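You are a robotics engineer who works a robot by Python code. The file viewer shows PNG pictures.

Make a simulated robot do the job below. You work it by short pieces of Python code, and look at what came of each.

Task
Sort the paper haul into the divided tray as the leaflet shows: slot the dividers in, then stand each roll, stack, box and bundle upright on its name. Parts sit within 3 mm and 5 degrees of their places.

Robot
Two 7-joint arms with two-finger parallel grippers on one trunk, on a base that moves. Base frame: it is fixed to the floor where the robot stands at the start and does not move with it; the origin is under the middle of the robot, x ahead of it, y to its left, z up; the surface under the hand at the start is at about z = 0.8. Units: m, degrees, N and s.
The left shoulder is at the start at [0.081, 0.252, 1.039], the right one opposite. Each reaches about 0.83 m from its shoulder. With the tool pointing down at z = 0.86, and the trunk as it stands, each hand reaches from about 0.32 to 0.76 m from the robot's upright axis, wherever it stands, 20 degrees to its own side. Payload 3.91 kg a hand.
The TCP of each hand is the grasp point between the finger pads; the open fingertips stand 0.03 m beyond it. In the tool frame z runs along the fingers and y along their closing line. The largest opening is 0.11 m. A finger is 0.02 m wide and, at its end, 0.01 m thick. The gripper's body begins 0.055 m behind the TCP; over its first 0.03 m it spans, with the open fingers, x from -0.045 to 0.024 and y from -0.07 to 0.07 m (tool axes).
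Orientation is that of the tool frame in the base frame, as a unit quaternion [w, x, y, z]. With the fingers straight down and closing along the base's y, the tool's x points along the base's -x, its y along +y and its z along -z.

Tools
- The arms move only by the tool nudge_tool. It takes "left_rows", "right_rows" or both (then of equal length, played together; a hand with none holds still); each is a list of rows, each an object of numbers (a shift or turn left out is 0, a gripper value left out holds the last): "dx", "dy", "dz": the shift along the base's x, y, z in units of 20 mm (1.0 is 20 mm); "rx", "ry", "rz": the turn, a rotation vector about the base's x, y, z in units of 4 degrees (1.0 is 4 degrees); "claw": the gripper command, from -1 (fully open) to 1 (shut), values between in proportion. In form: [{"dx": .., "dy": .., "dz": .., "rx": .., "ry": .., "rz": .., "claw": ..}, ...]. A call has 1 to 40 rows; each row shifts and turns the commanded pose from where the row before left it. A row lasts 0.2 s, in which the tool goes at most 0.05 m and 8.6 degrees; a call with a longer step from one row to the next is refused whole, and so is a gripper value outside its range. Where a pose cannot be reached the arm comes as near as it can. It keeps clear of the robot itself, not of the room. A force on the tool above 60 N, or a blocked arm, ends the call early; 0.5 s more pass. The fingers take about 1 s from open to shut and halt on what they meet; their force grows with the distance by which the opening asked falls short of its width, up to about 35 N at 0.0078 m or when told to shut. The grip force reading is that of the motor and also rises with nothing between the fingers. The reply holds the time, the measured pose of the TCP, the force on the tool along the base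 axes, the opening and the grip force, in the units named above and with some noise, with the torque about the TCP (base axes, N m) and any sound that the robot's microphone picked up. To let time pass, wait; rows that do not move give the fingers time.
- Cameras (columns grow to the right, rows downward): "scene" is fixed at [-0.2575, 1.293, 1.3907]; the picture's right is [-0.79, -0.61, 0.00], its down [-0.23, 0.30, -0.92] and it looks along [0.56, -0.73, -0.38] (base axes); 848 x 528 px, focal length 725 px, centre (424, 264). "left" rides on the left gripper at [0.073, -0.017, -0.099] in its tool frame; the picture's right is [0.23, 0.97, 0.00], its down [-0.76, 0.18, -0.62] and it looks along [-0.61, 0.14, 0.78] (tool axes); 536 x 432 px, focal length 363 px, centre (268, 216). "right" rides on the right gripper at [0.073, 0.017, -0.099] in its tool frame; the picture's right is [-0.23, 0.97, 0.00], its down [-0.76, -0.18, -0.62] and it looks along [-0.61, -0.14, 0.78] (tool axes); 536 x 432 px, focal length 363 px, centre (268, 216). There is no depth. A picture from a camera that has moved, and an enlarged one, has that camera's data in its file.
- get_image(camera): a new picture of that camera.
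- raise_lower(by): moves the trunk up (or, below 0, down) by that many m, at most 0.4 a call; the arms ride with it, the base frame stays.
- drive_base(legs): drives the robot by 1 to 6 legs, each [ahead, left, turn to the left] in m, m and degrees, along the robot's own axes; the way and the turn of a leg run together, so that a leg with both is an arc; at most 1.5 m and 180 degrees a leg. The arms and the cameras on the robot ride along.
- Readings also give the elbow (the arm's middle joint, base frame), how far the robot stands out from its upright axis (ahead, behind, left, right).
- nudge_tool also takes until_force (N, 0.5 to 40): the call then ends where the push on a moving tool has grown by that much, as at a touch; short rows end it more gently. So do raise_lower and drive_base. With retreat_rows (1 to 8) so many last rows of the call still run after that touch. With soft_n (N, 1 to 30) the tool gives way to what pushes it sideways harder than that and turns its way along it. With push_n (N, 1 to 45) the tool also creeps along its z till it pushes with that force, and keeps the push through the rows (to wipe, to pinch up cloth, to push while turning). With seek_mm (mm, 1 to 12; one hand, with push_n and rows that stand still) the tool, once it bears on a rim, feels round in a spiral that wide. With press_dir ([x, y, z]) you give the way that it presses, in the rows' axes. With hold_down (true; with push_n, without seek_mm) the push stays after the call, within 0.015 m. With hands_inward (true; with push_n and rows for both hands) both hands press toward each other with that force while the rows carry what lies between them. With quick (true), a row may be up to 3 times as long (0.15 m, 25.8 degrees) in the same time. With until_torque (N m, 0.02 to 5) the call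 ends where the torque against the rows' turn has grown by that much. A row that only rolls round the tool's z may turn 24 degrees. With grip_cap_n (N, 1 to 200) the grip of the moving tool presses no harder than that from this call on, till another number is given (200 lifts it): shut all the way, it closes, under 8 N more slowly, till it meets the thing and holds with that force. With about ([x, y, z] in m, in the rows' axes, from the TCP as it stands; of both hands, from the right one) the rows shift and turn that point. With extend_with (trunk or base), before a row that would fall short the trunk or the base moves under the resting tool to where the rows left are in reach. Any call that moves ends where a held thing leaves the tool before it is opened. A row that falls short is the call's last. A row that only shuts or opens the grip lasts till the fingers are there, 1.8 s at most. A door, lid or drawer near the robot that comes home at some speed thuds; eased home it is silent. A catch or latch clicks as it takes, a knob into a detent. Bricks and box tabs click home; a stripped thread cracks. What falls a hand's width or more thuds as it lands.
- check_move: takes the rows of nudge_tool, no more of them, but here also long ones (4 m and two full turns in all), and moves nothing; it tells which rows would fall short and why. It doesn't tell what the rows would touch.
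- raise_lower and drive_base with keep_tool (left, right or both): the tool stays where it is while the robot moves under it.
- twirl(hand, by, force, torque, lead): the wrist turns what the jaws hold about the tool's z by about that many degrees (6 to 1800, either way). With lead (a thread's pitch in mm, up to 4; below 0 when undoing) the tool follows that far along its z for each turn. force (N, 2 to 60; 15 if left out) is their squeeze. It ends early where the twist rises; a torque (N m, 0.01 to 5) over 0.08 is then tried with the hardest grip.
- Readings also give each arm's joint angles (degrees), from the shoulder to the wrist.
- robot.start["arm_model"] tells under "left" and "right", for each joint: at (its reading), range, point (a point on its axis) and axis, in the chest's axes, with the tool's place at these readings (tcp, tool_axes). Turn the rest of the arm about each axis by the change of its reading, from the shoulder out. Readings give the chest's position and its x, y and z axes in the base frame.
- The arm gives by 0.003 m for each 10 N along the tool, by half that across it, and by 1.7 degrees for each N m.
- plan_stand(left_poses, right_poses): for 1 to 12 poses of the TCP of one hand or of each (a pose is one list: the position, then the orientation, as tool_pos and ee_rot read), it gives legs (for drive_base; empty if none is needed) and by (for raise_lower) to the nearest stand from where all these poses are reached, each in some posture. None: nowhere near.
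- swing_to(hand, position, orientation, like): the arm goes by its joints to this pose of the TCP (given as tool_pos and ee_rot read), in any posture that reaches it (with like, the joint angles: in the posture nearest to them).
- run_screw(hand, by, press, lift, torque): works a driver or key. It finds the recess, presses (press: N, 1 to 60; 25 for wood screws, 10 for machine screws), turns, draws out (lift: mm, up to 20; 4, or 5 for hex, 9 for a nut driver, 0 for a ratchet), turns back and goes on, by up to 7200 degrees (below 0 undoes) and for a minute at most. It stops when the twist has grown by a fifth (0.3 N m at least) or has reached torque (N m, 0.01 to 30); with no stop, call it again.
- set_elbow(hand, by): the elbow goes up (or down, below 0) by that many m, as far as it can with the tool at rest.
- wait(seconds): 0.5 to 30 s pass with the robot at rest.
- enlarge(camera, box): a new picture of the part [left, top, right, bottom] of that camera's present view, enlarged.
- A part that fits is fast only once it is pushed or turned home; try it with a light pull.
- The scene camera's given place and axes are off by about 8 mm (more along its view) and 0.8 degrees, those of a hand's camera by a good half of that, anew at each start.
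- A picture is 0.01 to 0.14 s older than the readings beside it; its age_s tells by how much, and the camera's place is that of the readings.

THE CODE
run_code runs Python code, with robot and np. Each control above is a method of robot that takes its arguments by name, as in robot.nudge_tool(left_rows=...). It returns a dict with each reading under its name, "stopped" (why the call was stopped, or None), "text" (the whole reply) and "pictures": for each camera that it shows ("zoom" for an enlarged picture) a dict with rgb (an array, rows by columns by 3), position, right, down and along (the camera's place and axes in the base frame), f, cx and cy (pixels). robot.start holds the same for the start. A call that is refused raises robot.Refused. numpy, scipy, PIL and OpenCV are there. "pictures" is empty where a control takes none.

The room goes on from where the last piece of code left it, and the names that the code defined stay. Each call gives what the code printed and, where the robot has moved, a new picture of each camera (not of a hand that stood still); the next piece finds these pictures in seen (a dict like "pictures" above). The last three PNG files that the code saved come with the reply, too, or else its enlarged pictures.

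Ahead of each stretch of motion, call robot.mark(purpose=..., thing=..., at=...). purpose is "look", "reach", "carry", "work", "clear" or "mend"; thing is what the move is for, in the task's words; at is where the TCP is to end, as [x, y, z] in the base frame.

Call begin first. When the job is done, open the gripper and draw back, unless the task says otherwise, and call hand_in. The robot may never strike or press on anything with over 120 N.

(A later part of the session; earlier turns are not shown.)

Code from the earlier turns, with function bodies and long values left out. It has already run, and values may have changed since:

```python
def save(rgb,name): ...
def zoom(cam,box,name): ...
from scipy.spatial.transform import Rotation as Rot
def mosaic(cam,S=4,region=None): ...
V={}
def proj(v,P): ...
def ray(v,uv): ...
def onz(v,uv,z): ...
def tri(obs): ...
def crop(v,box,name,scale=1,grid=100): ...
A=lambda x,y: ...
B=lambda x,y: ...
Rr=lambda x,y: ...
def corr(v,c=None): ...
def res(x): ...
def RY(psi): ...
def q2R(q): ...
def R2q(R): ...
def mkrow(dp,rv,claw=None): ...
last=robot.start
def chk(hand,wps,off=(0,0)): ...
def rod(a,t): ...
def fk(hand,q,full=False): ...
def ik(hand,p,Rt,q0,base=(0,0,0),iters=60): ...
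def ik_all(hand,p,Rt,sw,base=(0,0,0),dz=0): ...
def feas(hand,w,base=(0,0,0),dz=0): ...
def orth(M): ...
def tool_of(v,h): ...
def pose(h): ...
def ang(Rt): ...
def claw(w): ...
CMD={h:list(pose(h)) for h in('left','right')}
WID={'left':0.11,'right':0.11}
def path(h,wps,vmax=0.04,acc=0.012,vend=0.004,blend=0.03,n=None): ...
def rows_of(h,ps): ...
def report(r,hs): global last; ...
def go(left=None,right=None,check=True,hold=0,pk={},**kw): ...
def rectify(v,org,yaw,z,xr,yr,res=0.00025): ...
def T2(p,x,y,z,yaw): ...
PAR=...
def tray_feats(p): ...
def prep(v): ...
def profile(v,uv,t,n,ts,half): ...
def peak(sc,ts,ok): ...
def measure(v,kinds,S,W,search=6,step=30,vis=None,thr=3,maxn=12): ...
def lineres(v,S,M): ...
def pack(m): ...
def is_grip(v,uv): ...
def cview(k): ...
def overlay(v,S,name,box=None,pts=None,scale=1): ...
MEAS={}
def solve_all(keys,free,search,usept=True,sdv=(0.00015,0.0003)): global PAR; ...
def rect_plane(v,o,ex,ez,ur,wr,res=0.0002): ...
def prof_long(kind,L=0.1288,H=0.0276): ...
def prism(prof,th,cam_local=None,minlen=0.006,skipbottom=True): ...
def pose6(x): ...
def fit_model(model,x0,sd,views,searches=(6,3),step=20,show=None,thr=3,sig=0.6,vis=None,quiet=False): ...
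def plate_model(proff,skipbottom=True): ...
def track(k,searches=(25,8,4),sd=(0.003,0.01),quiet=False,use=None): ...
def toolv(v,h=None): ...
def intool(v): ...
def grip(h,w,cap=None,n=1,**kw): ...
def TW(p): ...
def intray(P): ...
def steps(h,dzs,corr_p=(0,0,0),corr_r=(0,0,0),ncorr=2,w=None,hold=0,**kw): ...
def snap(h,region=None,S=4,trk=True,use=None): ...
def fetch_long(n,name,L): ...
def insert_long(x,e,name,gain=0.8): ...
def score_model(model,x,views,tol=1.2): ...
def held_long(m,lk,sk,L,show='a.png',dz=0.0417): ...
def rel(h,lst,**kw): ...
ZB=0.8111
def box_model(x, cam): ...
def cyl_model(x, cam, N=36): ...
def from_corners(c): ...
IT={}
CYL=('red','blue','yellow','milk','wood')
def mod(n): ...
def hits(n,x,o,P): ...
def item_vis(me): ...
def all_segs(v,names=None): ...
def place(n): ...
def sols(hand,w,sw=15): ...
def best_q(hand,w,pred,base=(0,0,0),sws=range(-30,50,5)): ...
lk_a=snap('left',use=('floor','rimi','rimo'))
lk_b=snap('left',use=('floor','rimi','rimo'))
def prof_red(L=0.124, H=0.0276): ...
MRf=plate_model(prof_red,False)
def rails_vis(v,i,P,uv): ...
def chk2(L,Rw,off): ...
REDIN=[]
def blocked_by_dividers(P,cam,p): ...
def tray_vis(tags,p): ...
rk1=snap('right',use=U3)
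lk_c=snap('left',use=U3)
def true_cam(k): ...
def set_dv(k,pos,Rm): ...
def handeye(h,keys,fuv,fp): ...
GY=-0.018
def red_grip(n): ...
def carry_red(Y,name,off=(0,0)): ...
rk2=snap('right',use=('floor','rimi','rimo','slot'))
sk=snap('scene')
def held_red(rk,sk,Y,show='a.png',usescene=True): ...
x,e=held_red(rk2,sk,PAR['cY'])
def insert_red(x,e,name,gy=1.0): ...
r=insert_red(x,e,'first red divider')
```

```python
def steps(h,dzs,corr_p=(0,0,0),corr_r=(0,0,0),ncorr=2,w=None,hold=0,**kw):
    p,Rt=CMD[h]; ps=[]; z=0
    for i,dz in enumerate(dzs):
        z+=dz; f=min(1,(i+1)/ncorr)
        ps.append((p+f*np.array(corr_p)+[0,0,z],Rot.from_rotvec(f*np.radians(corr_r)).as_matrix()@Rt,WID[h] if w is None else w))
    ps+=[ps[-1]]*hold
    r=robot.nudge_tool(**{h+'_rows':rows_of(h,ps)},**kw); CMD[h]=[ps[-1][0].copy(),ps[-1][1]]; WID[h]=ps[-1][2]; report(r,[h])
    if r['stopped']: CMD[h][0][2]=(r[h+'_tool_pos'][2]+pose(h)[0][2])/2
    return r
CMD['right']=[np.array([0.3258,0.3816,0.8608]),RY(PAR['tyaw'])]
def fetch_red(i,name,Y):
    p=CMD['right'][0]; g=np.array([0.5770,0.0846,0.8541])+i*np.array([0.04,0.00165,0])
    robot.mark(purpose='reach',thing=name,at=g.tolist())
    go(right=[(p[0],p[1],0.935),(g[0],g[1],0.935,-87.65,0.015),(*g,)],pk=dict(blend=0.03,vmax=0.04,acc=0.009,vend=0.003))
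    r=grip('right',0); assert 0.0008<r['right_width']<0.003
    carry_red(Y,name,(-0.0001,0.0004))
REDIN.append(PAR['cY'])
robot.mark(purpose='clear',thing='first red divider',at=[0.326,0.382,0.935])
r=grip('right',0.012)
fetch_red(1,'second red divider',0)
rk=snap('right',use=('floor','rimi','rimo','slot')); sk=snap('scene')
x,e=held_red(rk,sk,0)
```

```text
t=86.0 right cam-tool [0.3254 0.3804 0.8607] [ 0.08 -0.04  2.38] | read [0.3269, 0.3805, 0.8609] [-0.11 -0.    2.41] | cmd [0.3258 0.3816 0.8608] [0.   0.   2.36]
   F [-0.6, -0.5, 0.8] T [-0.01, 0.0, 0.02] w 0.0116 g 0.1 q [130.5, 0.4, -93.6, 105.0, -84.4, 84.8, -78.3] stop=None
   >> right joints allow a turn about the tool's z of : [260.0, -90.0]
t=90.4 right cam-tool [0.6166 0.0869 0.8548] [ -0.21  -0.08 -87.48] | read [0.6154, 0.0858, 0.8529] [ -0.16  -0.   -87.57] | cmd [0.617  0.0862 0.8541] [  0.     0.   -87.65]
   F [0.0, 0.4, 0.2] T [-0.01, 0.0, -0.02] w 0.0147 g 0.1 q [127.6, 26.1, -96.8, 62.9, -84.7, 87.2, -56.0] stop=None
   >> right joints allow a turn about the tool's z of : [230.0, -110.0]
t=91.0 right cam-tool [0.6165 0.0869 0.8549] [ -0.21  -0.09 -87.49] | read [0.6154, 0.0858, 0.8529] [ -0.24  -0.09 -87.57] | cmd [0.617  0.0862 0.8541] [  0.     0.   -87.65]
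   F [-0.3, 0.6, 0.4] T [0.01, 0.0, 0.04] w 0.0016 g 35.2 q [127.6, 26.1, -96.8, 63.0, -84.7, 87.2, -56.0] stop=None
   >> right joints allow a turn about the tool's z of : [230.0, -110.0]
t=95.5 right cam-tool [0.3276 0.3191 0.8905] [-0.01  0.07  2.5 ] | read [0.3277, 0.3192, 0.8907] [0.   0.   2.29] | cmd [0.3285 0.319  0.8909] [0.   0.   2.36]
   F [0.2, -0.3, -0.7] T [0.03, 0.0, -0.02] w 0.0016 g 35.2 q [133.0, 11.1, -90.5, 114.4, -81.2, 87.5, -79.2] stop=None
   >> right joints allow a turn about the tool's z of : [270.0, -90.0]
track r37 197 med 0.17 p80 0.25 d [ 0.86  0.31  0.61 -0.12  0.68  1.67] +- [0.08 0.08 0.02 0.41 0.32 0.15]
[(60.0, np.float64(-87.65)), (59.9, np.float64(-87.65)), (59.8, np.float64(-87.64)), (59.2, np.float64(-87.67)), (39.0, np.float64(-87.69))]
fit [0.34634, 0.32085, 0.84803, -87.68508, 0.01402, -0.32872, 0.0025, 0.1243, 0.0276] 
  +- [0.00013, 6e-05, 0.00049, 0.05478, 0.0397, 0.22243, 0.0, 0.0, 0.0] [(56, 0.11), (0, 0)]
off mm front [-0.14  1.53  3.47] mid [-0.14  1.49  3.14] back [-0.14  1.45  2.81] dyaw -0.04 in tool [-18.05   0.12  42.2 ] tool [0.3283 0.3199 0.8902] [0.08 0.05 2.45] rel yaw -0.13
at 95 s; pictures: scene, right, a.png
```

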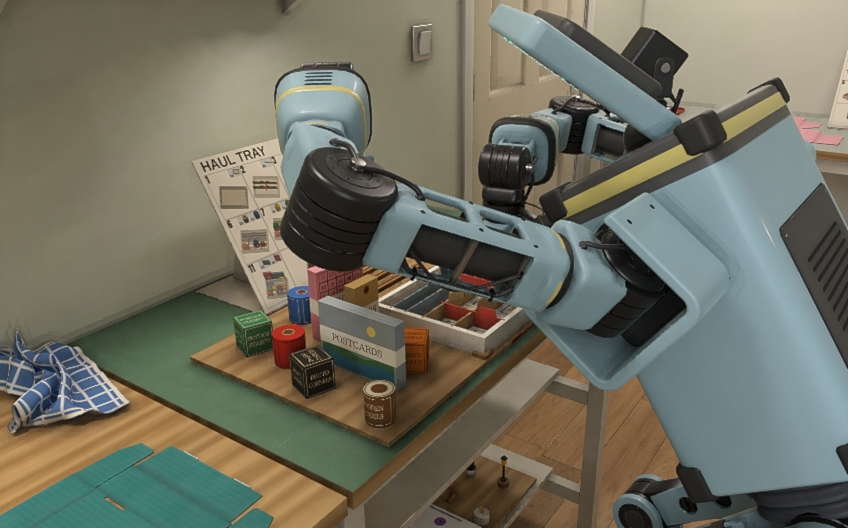

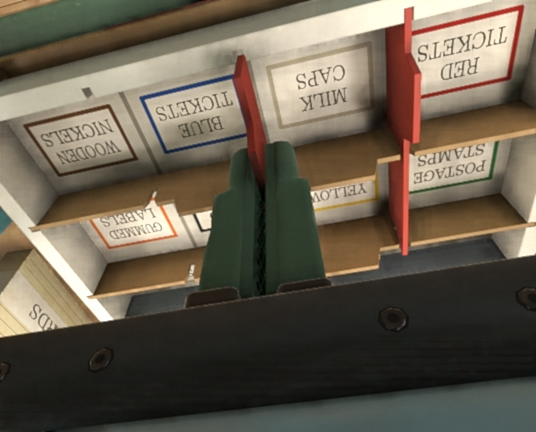

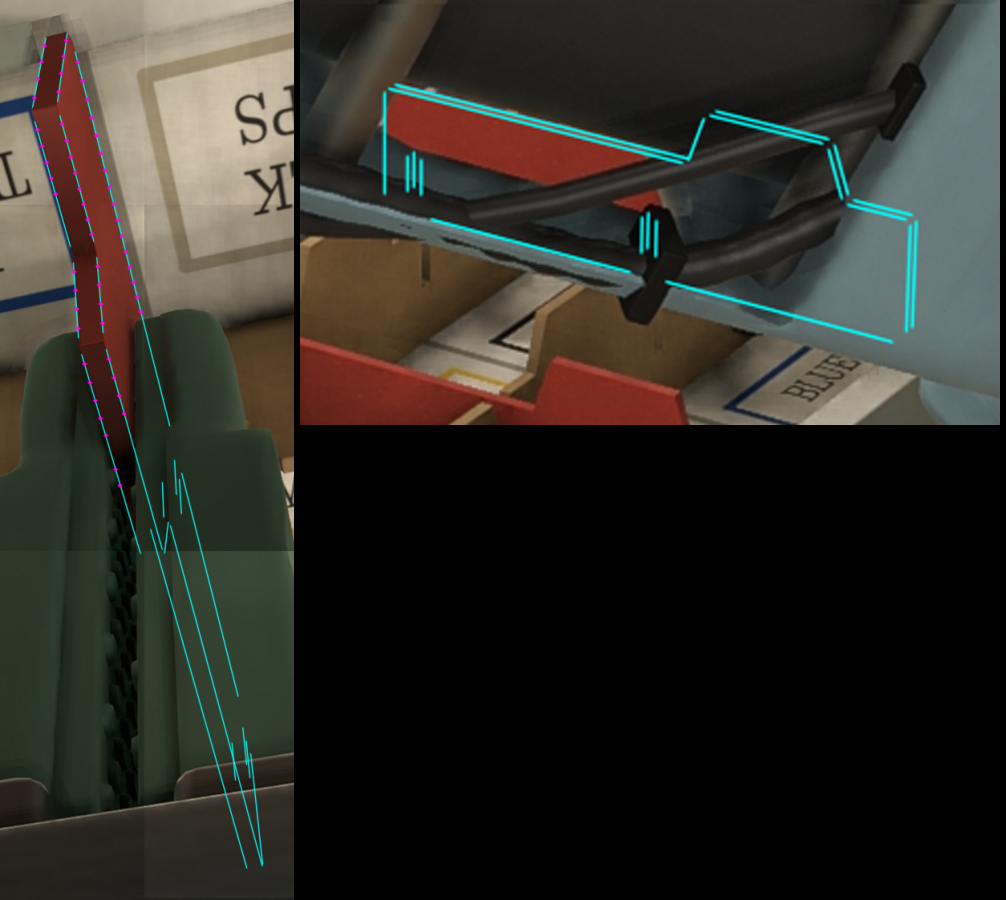

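```python
robot.mark(purpose='work',thing='slot the second red divider in',at=[0.3286,0.318,0.86])
r=steps('right',[-.0008,-.0006],(0.0001,-0.001,0),hold=1)
rk=snap('right',use=('floor','rimi','rimo','slot'))
x,e=held_red(rk,sk,0,usescene=False)
if abs(e[0][1])<0.00045: r=insert_red(x,e,'second red divider')
```

```text
t=96.2 right cam-tool [0.3282 0.3194 0.89  ] [0.03 0.1  2.42] | read [0.3285, 0.3185, 0.8897] [0.   0.   2.29] | cmd [0.3286 0.318  0.8895] [0.   0.   2.36]
   F [-0.3, 0.2, 0.7] T [0.01, -0.03, -0.02] w 0.0016 g 34.8 q [132.8, 11.2, -90.6, 114.5, -81.3, 87.4, -79.4] stop=None
   >> right joints allow a turn about the tool's z of : [270.0, -90.0]
track r39 194 med 0.15 p80 0.24 d [-0.24  0.    1.25 -0.28  0.72 -0.15] +- [0.07 0.08 0.02 0.41 0.32 0.15]
[(57.0, np.float64(-87.68)), (57.0, np.float64(-87.67)), (57.0, np.float64(-87.68)), (57.0, np.float64(-87.67)), (45.6, np.float64(-87.68))]
fit [0.34699, 0.31995, 0.84669, -87.69398, -0.04545, -0.32308, 0.0025, 0.1243, 0.0276] 
  +- [0.00013, 6e-05, 0.00048, 0.05452, 0.03974, 0.22381, 0.0, 0.0, 0.0] [(59, 0.13)]
off mm front [0.47 0.61 2.12] mid [0.47 0.56 1.8 ] back [0.47 0.51 1.48] dyaw -0.049 in tool [-18.1    0.07  42.29] tool [0.329  0.3191 0.889 ] [0.05 0.07 2.45] rel yaw -0.15
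at 96 s; pictures: scene, a.png
```

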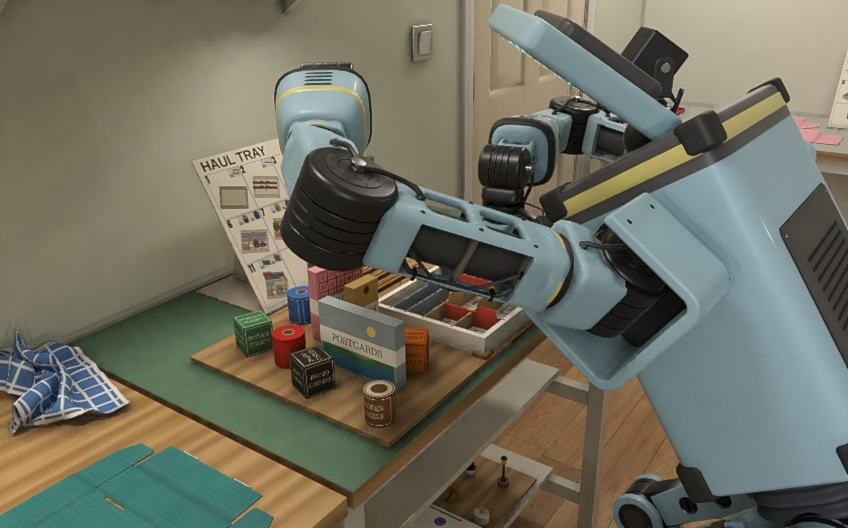

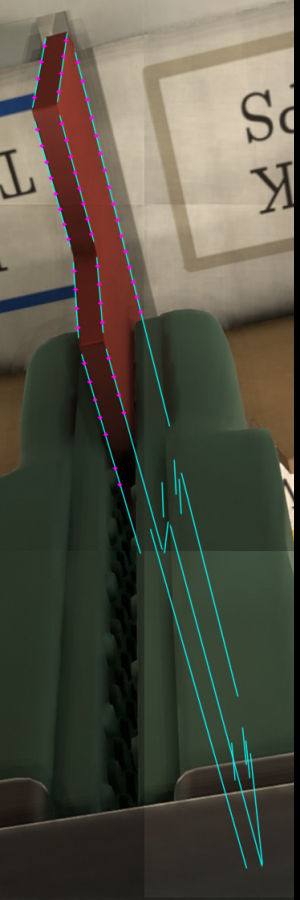

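```python
r=insert_red(x,e,'second red divider',0.8)
```

```text
t=100.0 right cam-tool [0.3277 0.318  0.8598] [ 0.12 -0.11  2.36] | read [0.3291, 0.3163, 0.8595] [-0.11 -0.23  2.29] | cmd [0.3281 0.3175 0.858 ] [0.   0.   2.36]
   F [0.5, -0.9, 0.8] T [-0.06, -0.06, 0.03] w 0.0016 g 35.7 q [130.1, 11.3, -93.3, 115.4, -85.4, 85.5, -78.6] stop=stopped in row 16 (right hand): the force on the tool changed by as much as was asked; the commanded pose now lies on the row's line, as far along as the tool got
   >> right joints allow a turn about the tool's z of : [250.0, -90.0]
   >> stopped in row 16 (right hand) : the force on the tool changed by as much as was asked; the commanded pose now lies on the row's line, as far along as the tool got
went down 0.030200000000000005 of 0.02957563133856167
at 100 s; pictures: scene, right
```

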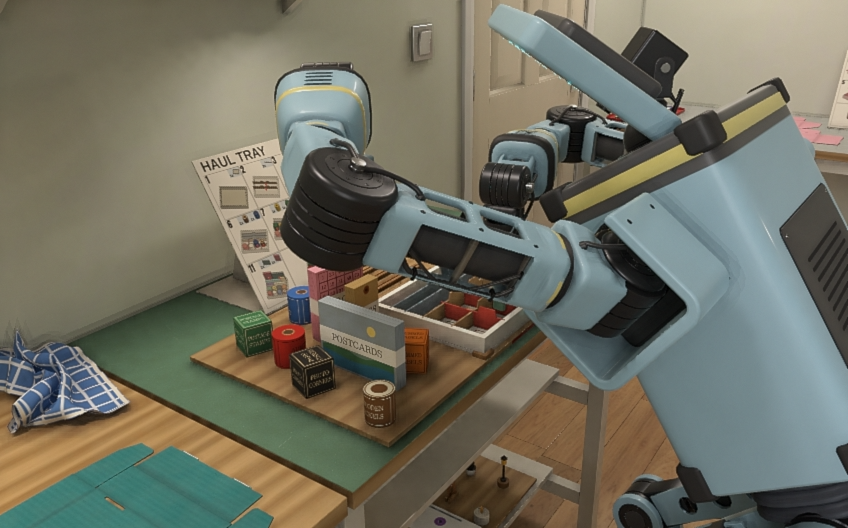

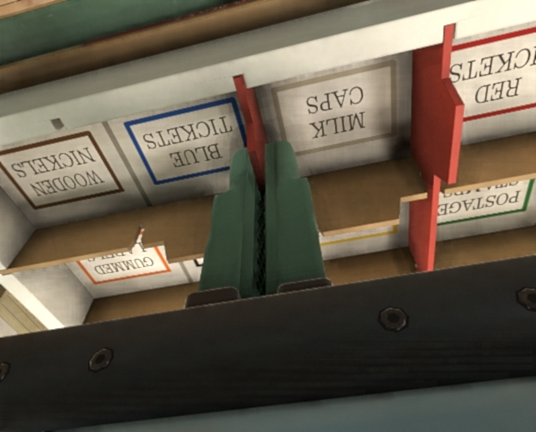

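```python
REDIN.append(0)
robot.mark(purpose='clear',thing='second red divider',at=[0.328,0.318,0.935])
r=grip('right',0.012)
def fetch_red(i,name,Y):
    p=CMD['right'][0]; g=np.array([0.5770,0.0846,0.8541])+i*np.array([0.04,0.00165,0])
    robot.mark(purpose='reach',thing=name,at=g.tolist())
    go(right=[(p[0],p[1],0.935),(g[0],g[1],0.935,-87.65,0.015),(*g,)],pk=dict(blend=0.03,vmax=0.04,acc=0.009,vend=0.003))
    r=grip('right',0); assert 0.0008<r['right_width']<0.003
    carry_red(Y,name,(-0.0001,-0.0004))
fetch_red(2,'third red divider',-PAR['cY'])
rk=snap('right',use=('floor','rimi','rimo','slot'))
x,e=held_red(rk,sk,-PAR['cY'],usescene=False)
```

```text
t=100.6 right cam-tool [0.3276 0.318  0.8598] [ 0.11 -0.1   2.36] | read [0.3291, 0.3163, 0.8595] [-0.11 -0.23  2.29] | cmd [0.3281 0.3175 0.8597] [0.   0.   2.36]
   F [0.3, -0.2, -0.9] T [0.01, -0.01, 0.01] w 0.0119 g 0.1 q [130.1, 11.3, -93.3, 115.4, -85.4, 85.5, -78.6] stop=None
   >> right joints allow a turn about the tool's z of : [250.0, -90.0]
t=104.9 right cam-tool [0.6576 0.0885 0.8544] [ -0.42   0.04 -87.26] | read [0.6573, 0.0882, 0.8549] [ -0.49  -0.01 -87.41] | cmd [0.657  0.0879 0.8541] [  0.     0.   -87.65]
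   F [-0.3, 0.1, 0.2] T [0.0, -0.02, -0.02] w 0.0149 g 0.0 q [126.7, 16.7, -95.9, 42.9, -84.7, 88.9, -66.6] stop=None
   >> right joints allow a turn about the tool's z of : [240.0, -100.0]
t=105.5 right cam-tool [0.6557 0.088  0.8548] [ -0.34   0.12 -87.78] | read [0.6575, 0.0882, 0.855] [ -0.41   0.07 -87.89] | cmd [0.657  0.0879 0.8541] [  0.     0.   -87.65]
   F [0.0, -0.5, 0.1] T [0.01, -0.01, 0.05] w 0.002 g 34.7 q [126.7, 16.7, -95.9, 42.9, -84.7, 88.8, -66.1] stop=None
   >> right joints allow a turn about the tool's z of : [240.0, -100.0]
t=109.9 right cam-tool [0.3315 0.2558 0.8914] [0.06 0.03 2.46] | read [0.3307, 0.2549, 0.891] [ 0.12 -0.11  2.41] | cmd [0.331  0.2558 0.8909] [0.   0.   2.36]
   F [-0.2, 0.2, -0.1] T [-0.02, -0.01, -0.04] w 0.002 g 34.9 q [132.3, 22.6, -89.7, 122.7, -81.5, 88.7, -82.3] stop=None
   >> right joints allow a turn about the tool's z of : [270.0, -90.0]
track r40 149 med 0.18 p80 0.25 d [ 0.35 -0.09  0.66 -0.03  2.37  0.58] +- [0.12 0.1  0.04 0.52 0.52 0.25]
[(51.4, np.float64(-87.51)), (51.4, np.float64(-87.5)), (51.3, np.float64(-87.53)), (51.3, np.float64(-87.52)), (43.3, np.float64(-87.64))]
fit [0.34984, 0.25751, 0.84909, -87.50795, 0.02992, -0.14673, 0.0025, 0.1243, 0.0276] 
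  +- [0.00014, 7e-05, 0.00052, 0.06117, 0.04057, 0.2229, 0.0, 0.0, 0.0] [(58, 0.28)]
off mm front [0.76 0.44 4.34] mid [0.76 0.58 4.2 ] back [0.76 0.71 4.05] dyaw 0.137 in tool [-17.9    0.25  41.79] tool [0.332  0.2563 0.8909] [0.18 0.01 2.52] rel yaw -0.03
at 110 s; pictures: scene, right, a.png
```

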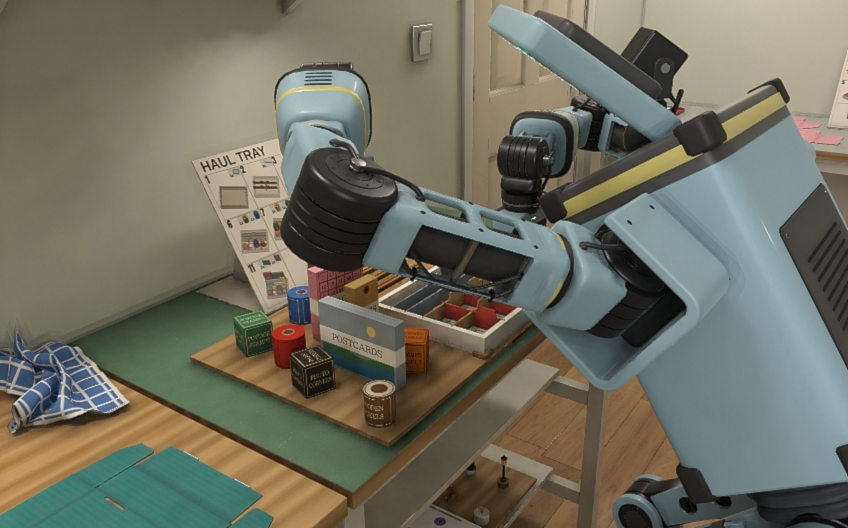

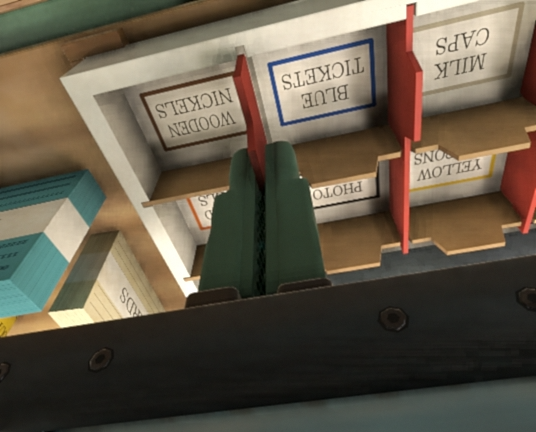

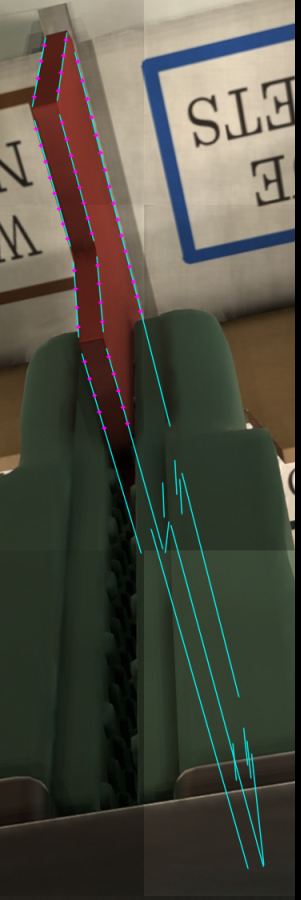

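```python
r=insert_red(x,e,'third red divider',0.8)
```

```text
t=113.6 right cam-tool [0.3297 0.2545 0.8604] [ 0.02 -0.15  2.4 ] | read [0.3315, 0.2552, 0.8608] [ 0.12 -0.23  2.41] | cmd [0.3303 0.2553 0.8572] [0.   0.   2.36]
   F [-0.3, 0.5, 1.1] T [0.02, -0.08, 0.01] w 0.002 g 35.1 q [130.2, 22.7, -93.1, 123.6, -85.6, 86.1, -81.7] stop=stopped in row 16 (right hand): the force on the tool changed by as much as was asked; the commanded pose now lies on the row's line, as far along as the tool got
   >> right joints allow a turn about the tool's z of : [250.0, -90.0]
   >> stopped in row 16 (right hand) : the force on the tool changed by as much as was asked; the commanded pose now lies on the row's line, as far along as the tool got
went down 0.030200000000000005 of 0.031973962782626875
at 114 s; pictures: scene, right
```

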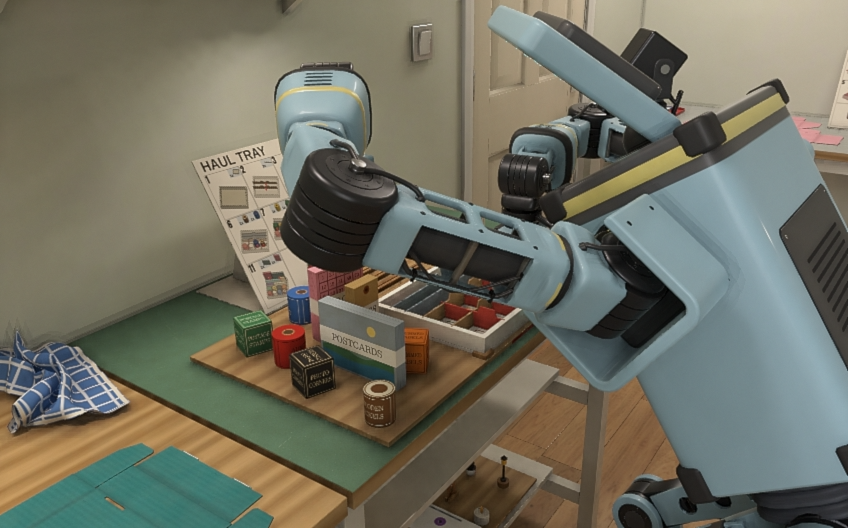

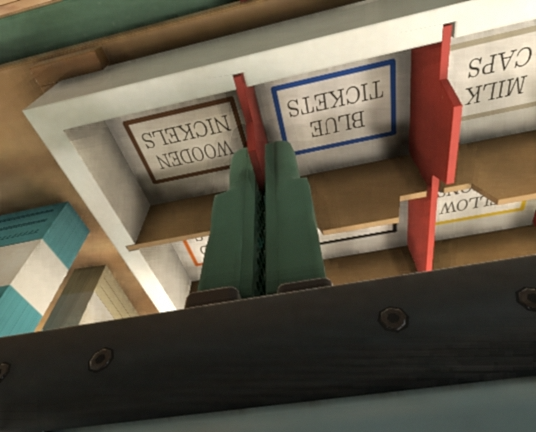

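```python
REDIN.append(-PAR['cY'])
zoom('right',[200,40,300,120],'a.png')
def obst(items):
    pts=[]
    def plate(prof,Rm,t):
        ys=np.arange(prof[:,0].min(),prof[:,0].max(),.0005)
        top=np.full(len(ys),0.0276)
        for i in range(len(prof)):
            a,b=prof[i],prof[(i+1)%len(prof)]
            if max(a[1],b[1])>0.03 and a[0]!=b[0]:
                m=(ys>=min(a[0],b[0]))&(ys<=max(a[0],b[0])); top[m]=np.maximum(top[m],a[1]+(ys[m]-a[0])*(b[1]-a[1])/(b[0]-a[0]))
        for s in(-.0017,.0017): pts.append(np.stack([np.full_like(ys,s),ys,top+.0004],1)@Rm.T+t)
    for L,k in(('L1','brown'),('L2','brown'),('L3','gray'),('L4','gray')): plate(prof_long(k),*pose6([*TW([PAR[L],0,0]),PAR['tyaw'],0,0]))
    for Y in REDIN: plate(prof_red(),*pose6([*TW([PAR['L1'],Y,0]),PAR['tyaw']-90,0,0]))
    def rectpts(hx,hy,h):
        X,Y=np.meshgrid(np.linspace(-hx,hx,int(hx/.0005)+2),np.linspace(-hy,hy,int(hy/.0005)+2)); return np.stack([X.ravel(),Y.ravel(),np.full(X.size,h)],1)
    q=rectpts(.113,.134,PAR['H']); pts.append(TW(q[(abs(q[:,0])>.104)|(abs(q[:,1])>.125)]))
    for n,x in items.items():
        q=rectpts(x[6]/2,(x[6] if n in CYL else x[7])/2,x[8])
        if n in CYL: q=q[np.hypot(q[:,0],q[:,1])<=x[6]/2]
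        Rm,t=pose6(x); pts.append(q@Rm.T+t)
    return np.vstack(pts)
def clear(O,xy,psi,ztip,w):
    """horizontal clearance (mm) of finger ends, finger shanks, body, camera; and highest thing under the fingertips"""
    q=(O-[xy[0],xy[1],0])@RY(psi); z=O[:,2]
    def dist(x0,x1,y0,y1,sym=True):
        y=np.abs(q[:,1]) if sym else q[:,1]
        return np.hypot(np.maximum(0,np.maximum(x0-q[:,0],q[:,0]-x1)),np.maximum(0,np.maximum(y0-y,y-y1)))
    out=[]
    for d,zz in((dist(-.01,.01,w/2,w/2+.0105),ztip),(dist(-.011,.011,w/2,w/2+.018),ztip+.024),(dist(-.045,.03,0,.072),ztip+.080),(dist(0,.11,0,.05),ztip+.10)):
        m=z>zz; out.append(round(float(d[m].min()*1000),1) if m.any() else 999)
    d=dist(-.01,.01,w/2,w/2+.0105); m=d<.0015
    return out,round(float((ztip-z[m].max())*1000),1) if m.any() else 999
ORDER=['red','milk','blue','wood','green','yellow','black','orange','flash','play','punch','tags','post','bingo']
def placed_pose(n):
    x=np.array(IT[n],float).copy(); x[:3]=place(n); x[3]=PAR['tyaw']; return x
GW={n:IT[n][6] for n in IT}
for i,n in enumerate(ORDER):
    others={m:(placed_pose(m) if j<i else IT[m]) for j,m in enumerate(ORDER) if m!=n}; O=obst(others); h=IT[n][8]
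    print(n,'h',round(h,4),'w',round(GW[n],4))
    for d in((.010,.014,.018) if h<.06 else (.016,.02,.025)):
        print('   depth',d,[(p,clear(O,place(n),PAR['tyaw']+p,PAR['tz']+h-d,GW[n]+.005)) for p in((0,-45,-90,45) if n in CYL else (0,) if h<.06 else (-90,))])
```

```text
a.png (432, 536, 3) 1943.8 364.5 945.0
red h 0.0509 w 0.0501
   depth 0.01 [(0, ([57.2, 126.5, 999, 999], 0.9)), (-45, ([57.7, 116.0, 999, 999], 7.5)), (-90, ([79.7, 117.2, 999, 999], 12.9)), (45, ([77.9, 138.5, 999, 999], 0.9))]
   depth 0.014 [(0, ([0.0, 126.5, 146.5, 999], -3.1)), (-45, ([2.3, 116.0, 114.0, 999], 3.5)), (-90, ([23.0, 117.2, 121.7, 999], 8.9)), (45, ([0.0, 138.5, 130.6, 999], -3.1))]
   depth 0.018 [(0, ([0.0, 126.5, 146.5, 999], -7.1)), (-45, ([1.3, 116.0, 114.0, 999], -0.5)), (-90, ([22.3, 117.2, 121.7, 999], 4.9)), (45, ([0.0, 138.5, 130.6, 999], -7.1))]
milk h 0.0478 w 0.0442
   depth 0.01 [(0, ([0.0, 156.2, 153.1, 999], -2.2)), (-45, ([0.0, 155.7, 146.0, 999], -2.2)), (-90, ([0.0, 161.1, 147.5, 999], -2.2)), (45, ([0.0, 160.7, 172.8, 999], -2.2))]
   depth 0.014 [(0, ([0.0, 156.2, 153.1, 999], -6.2)), (-45, ([0.0, 155.7, 146.0, 999], -6.2)), (-90, ([0.0, 161.1, 147.5, 999], -6.2)), (45, ([0.0, 160.7, 172.8, 999], -6.2))]
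   depth 0.018 [(0, ([0.0, 156.2, 153.1, 999], -10.2)), (-45, ([0.0, 155.7, 146.0, 999], -10.2)), (-90, ([0.0, 161.1, 147.5, 999], -10.2)), (45, ([0.0, 160.7, 172.8, 999], -10.2))]
blue h 0.0507 w 0.0502
   depth 0.01 [(0, ([3.3, 90.8, 999, 999], 0.7)), (-45, ([12.8, 105.4, 999, 999], 0.7)), (-90, ([37.6, 124.9, 999, 999], 0.7)), (45, ([12.8, 96.0, 999, 999], 0.7))]
   depth 0.014 [(0, ([0.0, 90.8, 181.4, 999], -3.3)), (-45, ([0.0, 105.4, 190.0, 999], -3.3)), (-90, ([0.0, 124.9, 191.0, 999], -3.3)), (45, ([0.0, 96.0, 217.0, 999], -3.3))]
   depth 0.018 [(0, ([0.0, 90.8, 181.4, 999], -7.3)), (-45, ([0.0, 105.4, 190.0, 999], -7.3)), (-90, ([0.0, 124.9, 191.0, 999], -7.3)), (45, ([0.0, 96.0, 217.0, 999], -7.3))]
wood h 0.0481 w 0.0423
   depth 0.01 [(0, ([0.0, 32.2, 224.6, 999], -1.9)), (-45, ([0.0, 53.8, 234.7, 999], -1.9)), (-90, ([21.6, 61.7, 243.5, 999], 10.1)), (45, ([2.7, 35.7, 261.7, 999], 4.7))]
   depth 0.014 [(0, ([0.0, 32.2, 224.6, 999], -5.9)), (-45, ([0.0, 53.8, 234.7, 999], -5.9)), (-90, ([21.1, 61.7, 243.5, 999], 6.1)), (45, ([1.6, 35.7, 261.7, 999], 0.7))]
   depth 0.018 [(0, ([0.0, 32.2, 224.6, 999], -9.9)), (-45, ([0.0, 53.8, 234.7, 999], -9.9)), (-90, ([20.7, 61.7, 243.5, 999], 2.1)), (45, ([0.6, 35.7, 261.7, 999], -3.3))]
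green h 0.052 w 0.047
   depth 0.01 [(0, ([28.9, 82.7, 999, 999], 14.0))]
   depth 0.014 [(0, ([20.8, 82.7, 89.5, 999], 10.0))]
   depth 0.018 [(0, ([20.2, 82.7, 89.5, 999], 6.0))]
yellow h 0.054 w 0.0482
   depth 0.01 [(0, ([2.6, 119.0, 999, 999], 16.0)), (-45, ([6.4, 115.4, 999, 999], 4.0)), (-90, ([0.0, 131.2, 999, 999], -3.7)), (45, ([6.4, 147.0, 999, 999], 4.0))]
   depth 0.014 [(0, ([2.6, 119.0, 999, 999], 12.0)), (-45, ([6.4, 115.4, 999, 999], 0.0)), (-90, ([0.0, 131.2, 999, 999], -7.7)), (45, ([6.4, 147.0, 999, 999], 0.0))]
   depth 0.018 [(0, ([2.6, 119.0, 99.9, 999], 8.0)), (-45, ([0.0, 115.4, 105.4, 999], -4.0)), (-90, ([0.0, 131.2, 106.7, 999], -11.7)), (45, ([0.0, 147.0, 132.4, 999], -4.0))]
black h 0.052 w 0.047
   depth 0.01 [(0, ([2.9, 92.1, 999, 999], 14.0))]
   depth 0.014 [(0, ([2.9, 92.1, 139.5, 999], 10.0))]
   depth 0.018 [(0, ([2.9, 92.1, 139.5, 999], 6.0))]
orange h 0.0521 w 0.047
   depth 0.01 [(0, ([3.2, 29.4, 999, 999], 14.1))]
   depth 0.014 [(0, ([3.2, 29.4, 192.3, 999], 10.1))]
   depth 0.018 [(0, ([3.2, 29.4, 192.3, 999], 6.1))]
flash h 0.062 w 0.02
   depth 0.016 [(-90, ([3.4, 116.0, 999, 999], 6.0))]
   depth 0.02 [(-90, ([3.4, 116.0, 999, 999], 2.0))]
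   depth 0.025 [(-90, ([0.0, 116.0, 163.3, 999], -3.0))]
play h 0.0628 w 0.0197
   depth 0.016 [(-90, ([3.5, 77.7, 999, 999], 18.8))]
   depth 0.02 [(-90, ([3.5, 77.7, 999, 999], 14.8))]
   depth 0.025 [(-90, ([3.5, 36.6, 42.2, 999], 9.8))]
punch h 0.0827 w 0.0209
   depth 0.016 [(-90, ([112.8, 110.0, 999, 999], 4.0))]
   depth 0.02 [(-90, ([0.0, 110.0, 999, 999], -0.0))]
   depth 0.025 [(-90, ([0.0, 110.0, 999, 999], -5.0))]
tags h 0.1049 w 0.0209
   depth 0.016 [(-90, ([234.7, 232.3, 999, 999], 26.9))]
   depth 0.02 [(-90, ([234.7, 232.3, 999, 999], 22.9))]
   depth 0.025 [(-90, ([21.1, 232.3, 999, 999], 17.9))]
post h 0.1049 w 0.0219
   depth 0.016 [(-90, ([8.1, 182.4, 999, 999], 6.1))]
   depth 0.02 [(-90, ([8.1, 182.4, 999, 999], 2.1))]
   depth 0.025 [(-90, ([0.0, 7.1, 999, 999], -2.9))]
bingo h 0.1248 w 0.0219
   depth 0.016 [(-90, ([999, 999, 999, 999], 26.1))]
   depth 0.02 [(-90, ([40.6, 999, 999, 999], 22.1))]
   depth 0.025 [(-90, ([40.6, 999, 999, 999], 17.1))]
at 114 s; pictures: a.png
```

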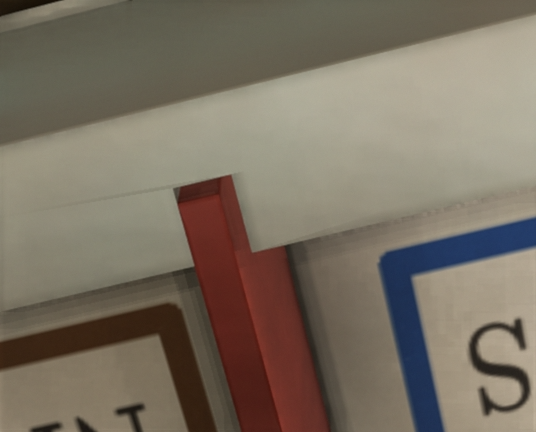

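```python
vs=[cview(k) for k in('s0','l0',lk_c,lk_a,lk_b,rk1)]
for n in('red','blue','tags','bingo','post','flash','punch','yellow','milk'):
    sd=[.002,.002,0,0,0,0,.001,0,.001] if n in CYL else [.002,.002,0,1,0,0,.001,.001,.001]
    print(n,end=' '); IT[n]=fit_model(mod(n),IT[n],sd,vs+([cview('r0')] if n in('milk','yellow') else []),searches=(5,3,2),vis=item_vis(n),thr=2)
def framed_model(x,cam):
    out=box_model(x,cam); return {k:v for k,v in out.items() if k[0][0]!='t' or True}
for n in('green','black','orange'):
    print(n,end=' '); IT[n]=fit_model(box_model,IT[n],[.001,.001,0,1,0,0,.0005,.0005,.0005],vs,searches=(2.5,2.5,2),vis=item_vis(n),thr=1.5)
GW={n:IT[n][6] for n in IT}
for i,n in enumerate(ORDER):
    others={m:(placed_pose(m) if j<i else IT[m]) for j,m in enumerate(ORDER) if m!=n}; O=obst(others); h=IT[n][8]
    ps=(0,-20,-45,-65,-88) if n in CYL else [{'green':IT[n][3],'black':IT[n][3]+90,'orange':IT[n][3]-90}.get(n,(IT[n][3]-90+135)%180-135)]
    print(n,[(round(p,1),clear(O,IT[n][:2],p,ZB+h-.016,GW[n]+.014)[0]) for p in ps])
```

```text
red fit [0.51373, 0.63744, 0.8111, 0.0, 0.0, 0.0, 0.05014, 0.0, 0.05089] 
  +- [3e-05, 3e-05, 0.0, 0.0, 0.0, 0.0, 4e-05, 0.0, 5e-05] [(44, 0.27), (38, 0.15), (28, 0.22), (0, 0), (0, 0), (0, 0)]
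blue fit [0.6053, 0.5219, 0.8111, 0.0, 0.0, 0.0, 0.0502, 0.0, 0.05074] 
  +- [5e-05, 3e-05, 0.0, 0.0, 0.0, 0.0, 4e-05, 0.0, 6e-05] [(31, 0.22), (37, 0.15), (40, 0.35), (0, 0), (0, 0), (7, 0.05)]
tags fit [0.46777, 0.51768, 0.8111, -0.11487, 0.0, 0.0, 0.02088, 0.05582, 0.10484] 
  +- [2e-05, 3e-05, 0.0, 0.04059, 0.0, 0.0, 3e-05, 5e-05, 6e-05] [(23, 0.25), (51, 0.24), (63, 0.2), (0, 0), (0, 0), (21, 0.19)]
bingo fit [0.5212, 0.51948, 0.8111, -8.44438, 0.0, 0.0, 0.02186, 0.09579, 0.12486] 
  +- [2e-05, 2e-05, 0.0, 0.02389, 0.0, 0.0, 3e-05, 4e-05, 4e-05] [(43, 0.31), (71, 0.14), (89, 0.27), (0, 0), (0, 0), (42, 0.16)]
post fit [0.39882, 0.59734, 0.8111, 91.11521, 0.0, 0.0, 0.02184, 0.14785, 0.10493] 
  +- [2e-05, 1e-05, 0.0, 0.01421, 0.0, 0.0, 2e-05, 4e-05, 3e-05] [(72, 0.28), (71, 0.22), (73, 0.13), (0, 0), (0, 0), (0, 0)]
flash fit [0.46627, 0.13797, 0.8111, -90.86252, 0.0, 0.0, 0.01991, 0.15196, 0.06139] 
  +- [3e-05, 3e-05, 0.0, 0.01871, 0.0, 0.0, 3e-05, 5e-05, 4e-05] [(38, 0.2), (0, 0), (0, 0), (85, 0.13), (63, 0.11), (90, 0.16)]
punch fit [0.35916, 0.05847, 0.8111, 2.94175, 0.0, 0.0, 0.02094, 0.18735, 0.08247] 
  +- [6e-05, 0.00019, 0.0, 0.04271, 0.0, 0.0, 5e-05, 0.00037, 7e-05] [(46, 0.12), (0, 0), (0, 0), (6, 1.45), (21, 0.27), (18, 0.24)]
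yellow fit [0.44395, 0.0128, 0.8111, 0.0, 0.0, 0.0, 0.0479, 0.0, 0.05382] 
  +- [4e-05, 4e-05, 0.0, 0.0, 0.0, 0.0, 6e-05, 0.0, 7e-05] [(29, 0.42), (0, 0), (0, 0), (16, 0.54), (15, 0.76), (17, 0.41), (14, 0.82)]
milk fit [0.61552, -0.0332, 0.8111, 0.0, 0.0, 0.0, 0.0444, 0.0, 0.04748] 
  +- [7e-05, 4e-05, 0.0, 0.0, 0.0, 0.0, 6e-05, 0.0, 9e-05] [(23, 0.31), (0, 0), (0, 0), (0, 0), (0, 0), (3, 1.5), (51, 0.13)]
green fit [0.58891, 0.64355, 0.8111, -19.83977, 0.0, 0.0, 0.04656, 0.04631, 0.05299] 
  +- [0.00012, 5e-05, 0.0, 0.11326, 0.0, 0.0, 0.00022, 7e-05, 0.00013] [(10, 0.22), (12, 0.32), (24, 0.07), (0, 0), (0, 0), (0, 0)]
black fit [0.43076, 0.66971, 0.8111, -18.08471, 0.0, 0.0, 0.04781, 0.04751, 0.05168] 
  +- [4e-05, 6e-05, 0.0, 0.11383, 0.0, 0.0, 8e-05, 8e-05, 0.00011] [(29, 0.57), (33, 0.11), (0, 0), (0, 0), (0, 0), (0, 0)]
orange fit [0.35243, 0.53546, 0.8111, 31.34547, 0.0, 0.0, 0.04768, 0.04739, 0.05149] 
  +- [3e-05, 4e-05, 0.0, 0.07843, 0.0, 0.0, 5e-05, 5e-05, 7e-05] [(24, 0.51), (12, 0.16), (53, 0.37), (0, 0), (0, 0), (0, 0)]
red [(0, [26.4, 18.9, 0.0, 999]), (-20, [17.1, 13.4, 0.0, 999]), (-45, [6.2, 0.0, 6.4, 999]), (-65, [6.5, 0.0, 19.1, 999]), (-88, [2.6, 15.2, 24.1, 999])]
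milk [(0, [136.1, 129.0, 435.9, 999]), (-20, [142.4, 137.2, 434.6, 999]), (-45, [128.3, 154.7, 448.0, 999]), (-65, [118.2, 167.5, 468.5, 999]), (-88, [113.0, 152.9, 476.5, 999])]
blue [(0, [49.4, 55.3, 36.3, 999]), (-20, [49.1, 51.1, 28.1, 999]), (-45, [38.5, 33.2, 4.9, 999]), (-65, [30.8, 24.0, 0.0, 999]), (-88, [28.2, 20.6, 0.0, 999])]
wood [(0, [31.2, 24.3, 176.0, 999]), (-20, [39.1, 36.0, 195.5, 999]), (-45, [54.4, 53.4, 183.0, 999]), (-65, [64.7, 63.7, 163.4, 999]), (-88, [56.7, 55.7, 157.1, 999])]
green [(np.float64(-19.8), [50.9, 43.3, 18.6, 999])]
yellow [(0, [59.8, 58.5, 387.4, 999]), (-20, [46.5, 42.7, 388.1, 999]), (-45, [34.4, 28.2, 389.0, 999]), (-65, [29.7, 22.4, 401.1, 999]), (-88, [30.3, 22.7, 425.3, 999])]
black [(np.float64(71.9), [37.8, 34.4, 57.4, 999])]
orange [(np.float64(-58.7), [20.6, 16.0, 74.2, 999])]
flash [(np.float64(-0.9), [65.1, 87.3, 999, 999])]
play [(np.float64(-84.1), [10.0, 2.5, 999, 999])]
punch [(np.float64(-87.1), [134.5, 417.0, 999, 999])]
tags [(np.float64(-90.1), [12.6, 5.0, 999, 999])]
post [(np.float64(1.1), [107.0, 104.7, 999, 999])]
bingo [(np.float64(-98.4), [162.1, 999, 999, 999])]
at 114 s; pictures: none, as the robot has not moved
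```

```python
O=obst({m:IT[m] for m in ORDER if m!='red'})
for p in range(-120,100,10): print(p,clear(O,IT['red'][:2],p,ZB+.051-.014,0.060)[0])
```

```text
-120 [6.6, 34.6, 4.9, 999]
-110 [4.8, 29.2, 14.2, 999]
-100 [5.6, 23.5, 21.7, 999]
-90 [4.9, 16.7, 24.0, 999]
-80 [5.3, 8.7, 23.6, 999]
-70 [7.9, 1.0, 21.1, 999]
-60 [9.1, 1.6, 16.6, 999]
-50 [8.9, 1.4, 10.2, 999]
-40 [8.1, 1.9, 2.2, 999]
-30 [12.3, 7.5, 0.0, 999]
-20 [17.8, 14.2, 0.0, 999]
-10 [24.1, 19.8, 0.0, 999]
0 [28.5, 21.0, 0.0, 999]
10 [28.1, 20.6, 0.0, 999]
20 [27.5, 20.3, 0.0, 999]
30 [25.5, 23.3, 0.0, 999]
40 [19.8, 27.6, 0.0, 999]
50 [13.2, 33.2, 9.0, 999]
60 [6.6, 34.6, 19.9, 999]
70 [4.8, 29.2, 29.2, 999]
80 [5.6, 23.5, 36.7, 999]
90 [4.9, 16.7, 39.0, 999]
at 114 s; pictures: none, as the robot has not moved
```

```python
HELD={'left':None,'right':None}; TIP=0.029
def path_clear(h,ps,skip=None):
    held=HELD[h]; O=obst({n:x for n,x in IT.items() if n not in(skip,held and held[0])}); O=O[::2]; z=O[:,2]; res={}
    pp=[(CMD[h][0],CMD[h][1],WID[h])]+ps; dense=[]
    for a,b in zip(pp[:-1],pp[1:]):
        for f in(.5,1): dense.append((a[0]*(1-f)+b[0]*f,orth(a[1]*(1-f)+b[1]*f),a[2]*(1-f)+b[2]*f))
    for i,(p,Rt,w) in enumerate(dense):
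        m=(np.abs(O[:,0]-p[0])<.16)&(np.abs(O[:,1]-p[1])<.16)
        if not m.any(): continue
        q=(O[m]-[p[0],p[1],0])@RY(ang(Rt)[2]); zz=z[m]; zt=p[2]-TIP
        if held: w=GW[held[0]]
        def d3(x0,x1,y0,y1,zb):
            y=np.abs(q[:,1]); return np.sqrt(np.maximum(0,np.maximum(x0-q[:,0],q[:,0]-x1))**2+np.maximum(0,np.maximum(y0-y,y-y1))**2+np.maximum(0,zb-zz)**2).min()
        c={'tip':d3(-.01,.01,w/2,w/2+.0105,zt),'shank':d3(-.011,.011,w/2,w/2+.018,zt+.024),'body':d3(-.045,.03,0,.072,zt+.083),'cam':d3(0,.11,0,.05,zt+.10)}
        if held:
            n,dep=held; x=IT[n]; zb=zt+dep-x[8]
            if n in CYL: c['item']=np.hypot(np.maximum(0,np.hypot(q[:,0],q[:,1])-x[6]/2),np.maximum(0,zb-zz)).min()
            else: c['item']=d3(-x[7]/2,x[7]/2,0,x[6]/2,zb)
        for k,v in c.items():
            if k not in res or v<res[k][0]: res[k]=(v,i//2)
    return {k:(round(float(v*1000),1),i) for k,(v,i) in res.items()}
def go(left=None,right=None,check=True,hold=0,pk={},minc=1.5,skip={},dry=False,delay={},**kw):
    hs=[h for h,w in(('left',left),('right',right)) if w is not None]; W={'left':left,'right':right}
    PK={h:{**{k:v for k,v in pk.items() if k not in W},**pk.get(h,{})} for h in hs}
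    ps={h:[(CMD[h][0],CMD[h][1],WID[h])]*delay.get(h,0)+path(h,W[h],**PK[h]) for h in hs}; N=max(len(p) for p in ps.values())
    for h in hs:
        ps[h]+=[ps[h][-1]]*(N+hold-len(ps[h]))
        c=path_clear(h,ps[h],skip.get(h)); print(h,len(ps[h]),'rows; room',c)
        assert dry or min(v[0] for v in c.values())>=minc,'too tight'
    if len(hs)==2: print('hands apart',min(np.linalg.norm((a[0]-b[0])[:2]) for a,b in zip(ps['left'],ps['right'])).round(3))
    rows={h+'_rows':rows_of(h,ps[h]) for h in hs}
    assert N+hold<=40,N
    if check:
        t=robot.check_move(**rows)['text']
        if 'every row is in reach' not in t: raise Exception(t)
    if dry: return
    r=robot.nudge_tool(**rows,**kw)
    for h in hs: CMD[h]=[ps[h][-1][0].copy(),ps[h][-1][1]]; WID[h]=ps[h][-1][2]
    report(r,hs)
    if r['stopped']:
        for h in hs: CMD[h]=list(pose(h))
    return r
PKT=dict(blend=0.035,vmax=0.044,acc=0.010,vend=0.003)
PSI=PAR['tyaw']-90
DEP={'red':.014,'milk':.008,'blue':.0095,'wood':.014,'green':.016,'yellow':.016,'black':.016,'orange':.016,'flash':.017,'play':.017,'punch':.017,'tags':.018,'post':.019,'bingo':.025}
NAME={'red':'red tickets roll','milk':'milk caps stack','blue':'blue tickets roll','wood':'wooden nickels stack','green':'postage stamps box','yellow':'yellow coupons roll','black':'photo corners box','orange':'gummed labels box','flash':'flash cards bundle','play':'playing cards bundle','punch':'punch cards bundle','tags':'tags bundle','post':'postcards bundle','bingo':'bingo cards bundle'}
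def gpt(n): x=IT[n]; return np.array([x[0],x[1],ZB+x[8]-DEP[n]+TIP])
robot.mark(purpose='clear',thing='third red divider',at=[0.33,0.255,0.945])
r=grip('right',0.012)
gl,gr=gpt('red'),gpt('milk'); p=CMD['right'][0]
robot.mark(purpose='reach',thing='milk caps stack and red tickets roll',at=gr.tolist())
r=go(left=[(gl[0],gl[1],1.0,PSI,0.060),(gl[0],gl[1],gl[2]+0.026)],right=[(p[0],p[1],0.95),(gr[0],gr[1],0.95,PSI,0.058),(gr[0],gr[1],gr[2]+0.02)],pk=PKT)
def look_item(h,n,show='a.png',extra=(),sd=None,searches=(10,5,2.5)):
    k=snap(h,trk=False); v=cview(k); p,Rt=toolv(v)
    sd=sd or ([.002,.002,.001,0,0,0,0,0,0] if n in CYL else [.002,.002,.001,1,0,0,0,0,0])
    x=fit_model(mod(n),IT[n],sd,[v],searches=searches,vis=item_vis(n),thr=2,show=show)
    d=np.array([x[0],x[1],x[2]+x[8]-DEP[n]+TIP])-p
    print(n,'grip point from tool mm',(d*1000).round(1),'-> cmd',CMD[h][0]+d,'planned',gpt(n),'yaw',round(x[3],2),'tool yaw',ang(Rt)[2].round(2)); return k,x,d
kl,xl,dl=look_item('left','red','a.png'); kr,xr,dr=look_item('right','milk','b.png')
```

```text
t=114.2 right cam-tool [0.3296 0.2545 0.8603] [ 0.01 -0.16  2.41] | read [0.3314, 0.2552, 0.8608] [ 0.12 -0.23  2.41] | cmd [0.3303 0.2553 0.8606] [0.   0.   2.36]
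   F [-0.4, 0.2, -0.9] T [0.02, -0.01, 0.04] w 0.0117 g 0.0 q [130.2, 22.7, -93.1, 123.7, -85.7, 86.2, -81.7] stop=None
   >> right joints allow a turn about the tool's z of : [250.0, -90.0]
left 18 rows; room {'tip': (11.3, 8), 'shank': (14.9, 6), 'body': (32.0, 8), 'cam': (63.5, 8)}
right 18 rows; room {'tip': (3.5, 0), 'shank': (4.3, 0), 'body': (40.7, 0), 'cam': (69.3, 0)}
hands apart 0.358
t=118.3 left cam-tool [0.5118 0.6384 0.9032] [ -0.16   0.02 -87.55] | read [0.512, 0.6367, 0.9037] [ -0.08  -0.08 -87.49] | cmd [0.5137 0.6374 0.903 ] [  0.     0.   -87.64]
   F [-0.4, -0.7, 0.4] T [-0.02, -0.01, -0.01] w 0.0602 g 0.1 q [144.3, 53.6, -108.5, 93.5, 101.9, -87.3, -49.7] stop=None
t=118.3 right cam-tool [ 0.6175 -0.0328  0.901 ] [ -0.21   0.08 -87.49] | read [0.6172, -0.0353, 0.9] [ -0.24  -0.09 -87.57] | cmd [ 0.6155 -0.0332  0.8996] [  0.     0.   -87.64]
   F [0.4, 0.0, 1.0] T [0.02, 0.0, 0.05] w 0.058 g 0.0 q [132.4, 36.6, -95.6, 60.1, -84.0, 93.0, -69.2] stop=None
   >> left joints allow a turn about the tool's z of : [120.0, -220.0]
   >> right joints allow a turn about the tool's z of : [240.0, -100.0]
fit [0.51242, 0.63635, 0.81065, 0.0, 0.0, 0.0, 0.05014, 0.0, 0.05089] 
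  +- [9e-05, 0.00023, 0.00064, 0.0, 0.0, 0.0, 0.0, 0.0, 0.0] [(5, 0.12)]
red grip point from tool mm [  0.7  -2.1 -26.7] -> cmd [0.5144 0.6354 0.8763] planned [0.5137 0.6374 0.877 ] yaw 0.0 tool yaw -87.55
fit [0.61675, -0.03258, 0.81179, 0.0, 0.0, 0.0, 0.0444, 0.0, 0.04748] 
  +- [2e-05, 4e-05, 8e-05, 0.0, 0.0, 0.0, 0.0, 0.0, 0.0] [(48, 0.37)]
milk grip point from tool mm [ -0.7   0.3 -20.7] -> cmd [ 0.6148 -0.0329  0.8789] planned [ 0.6155 -0.0332  0.8796] yaw 0.0 tool yaw -87.49
at 118 s; pictures: scene, right, left, a.png, b.png
```

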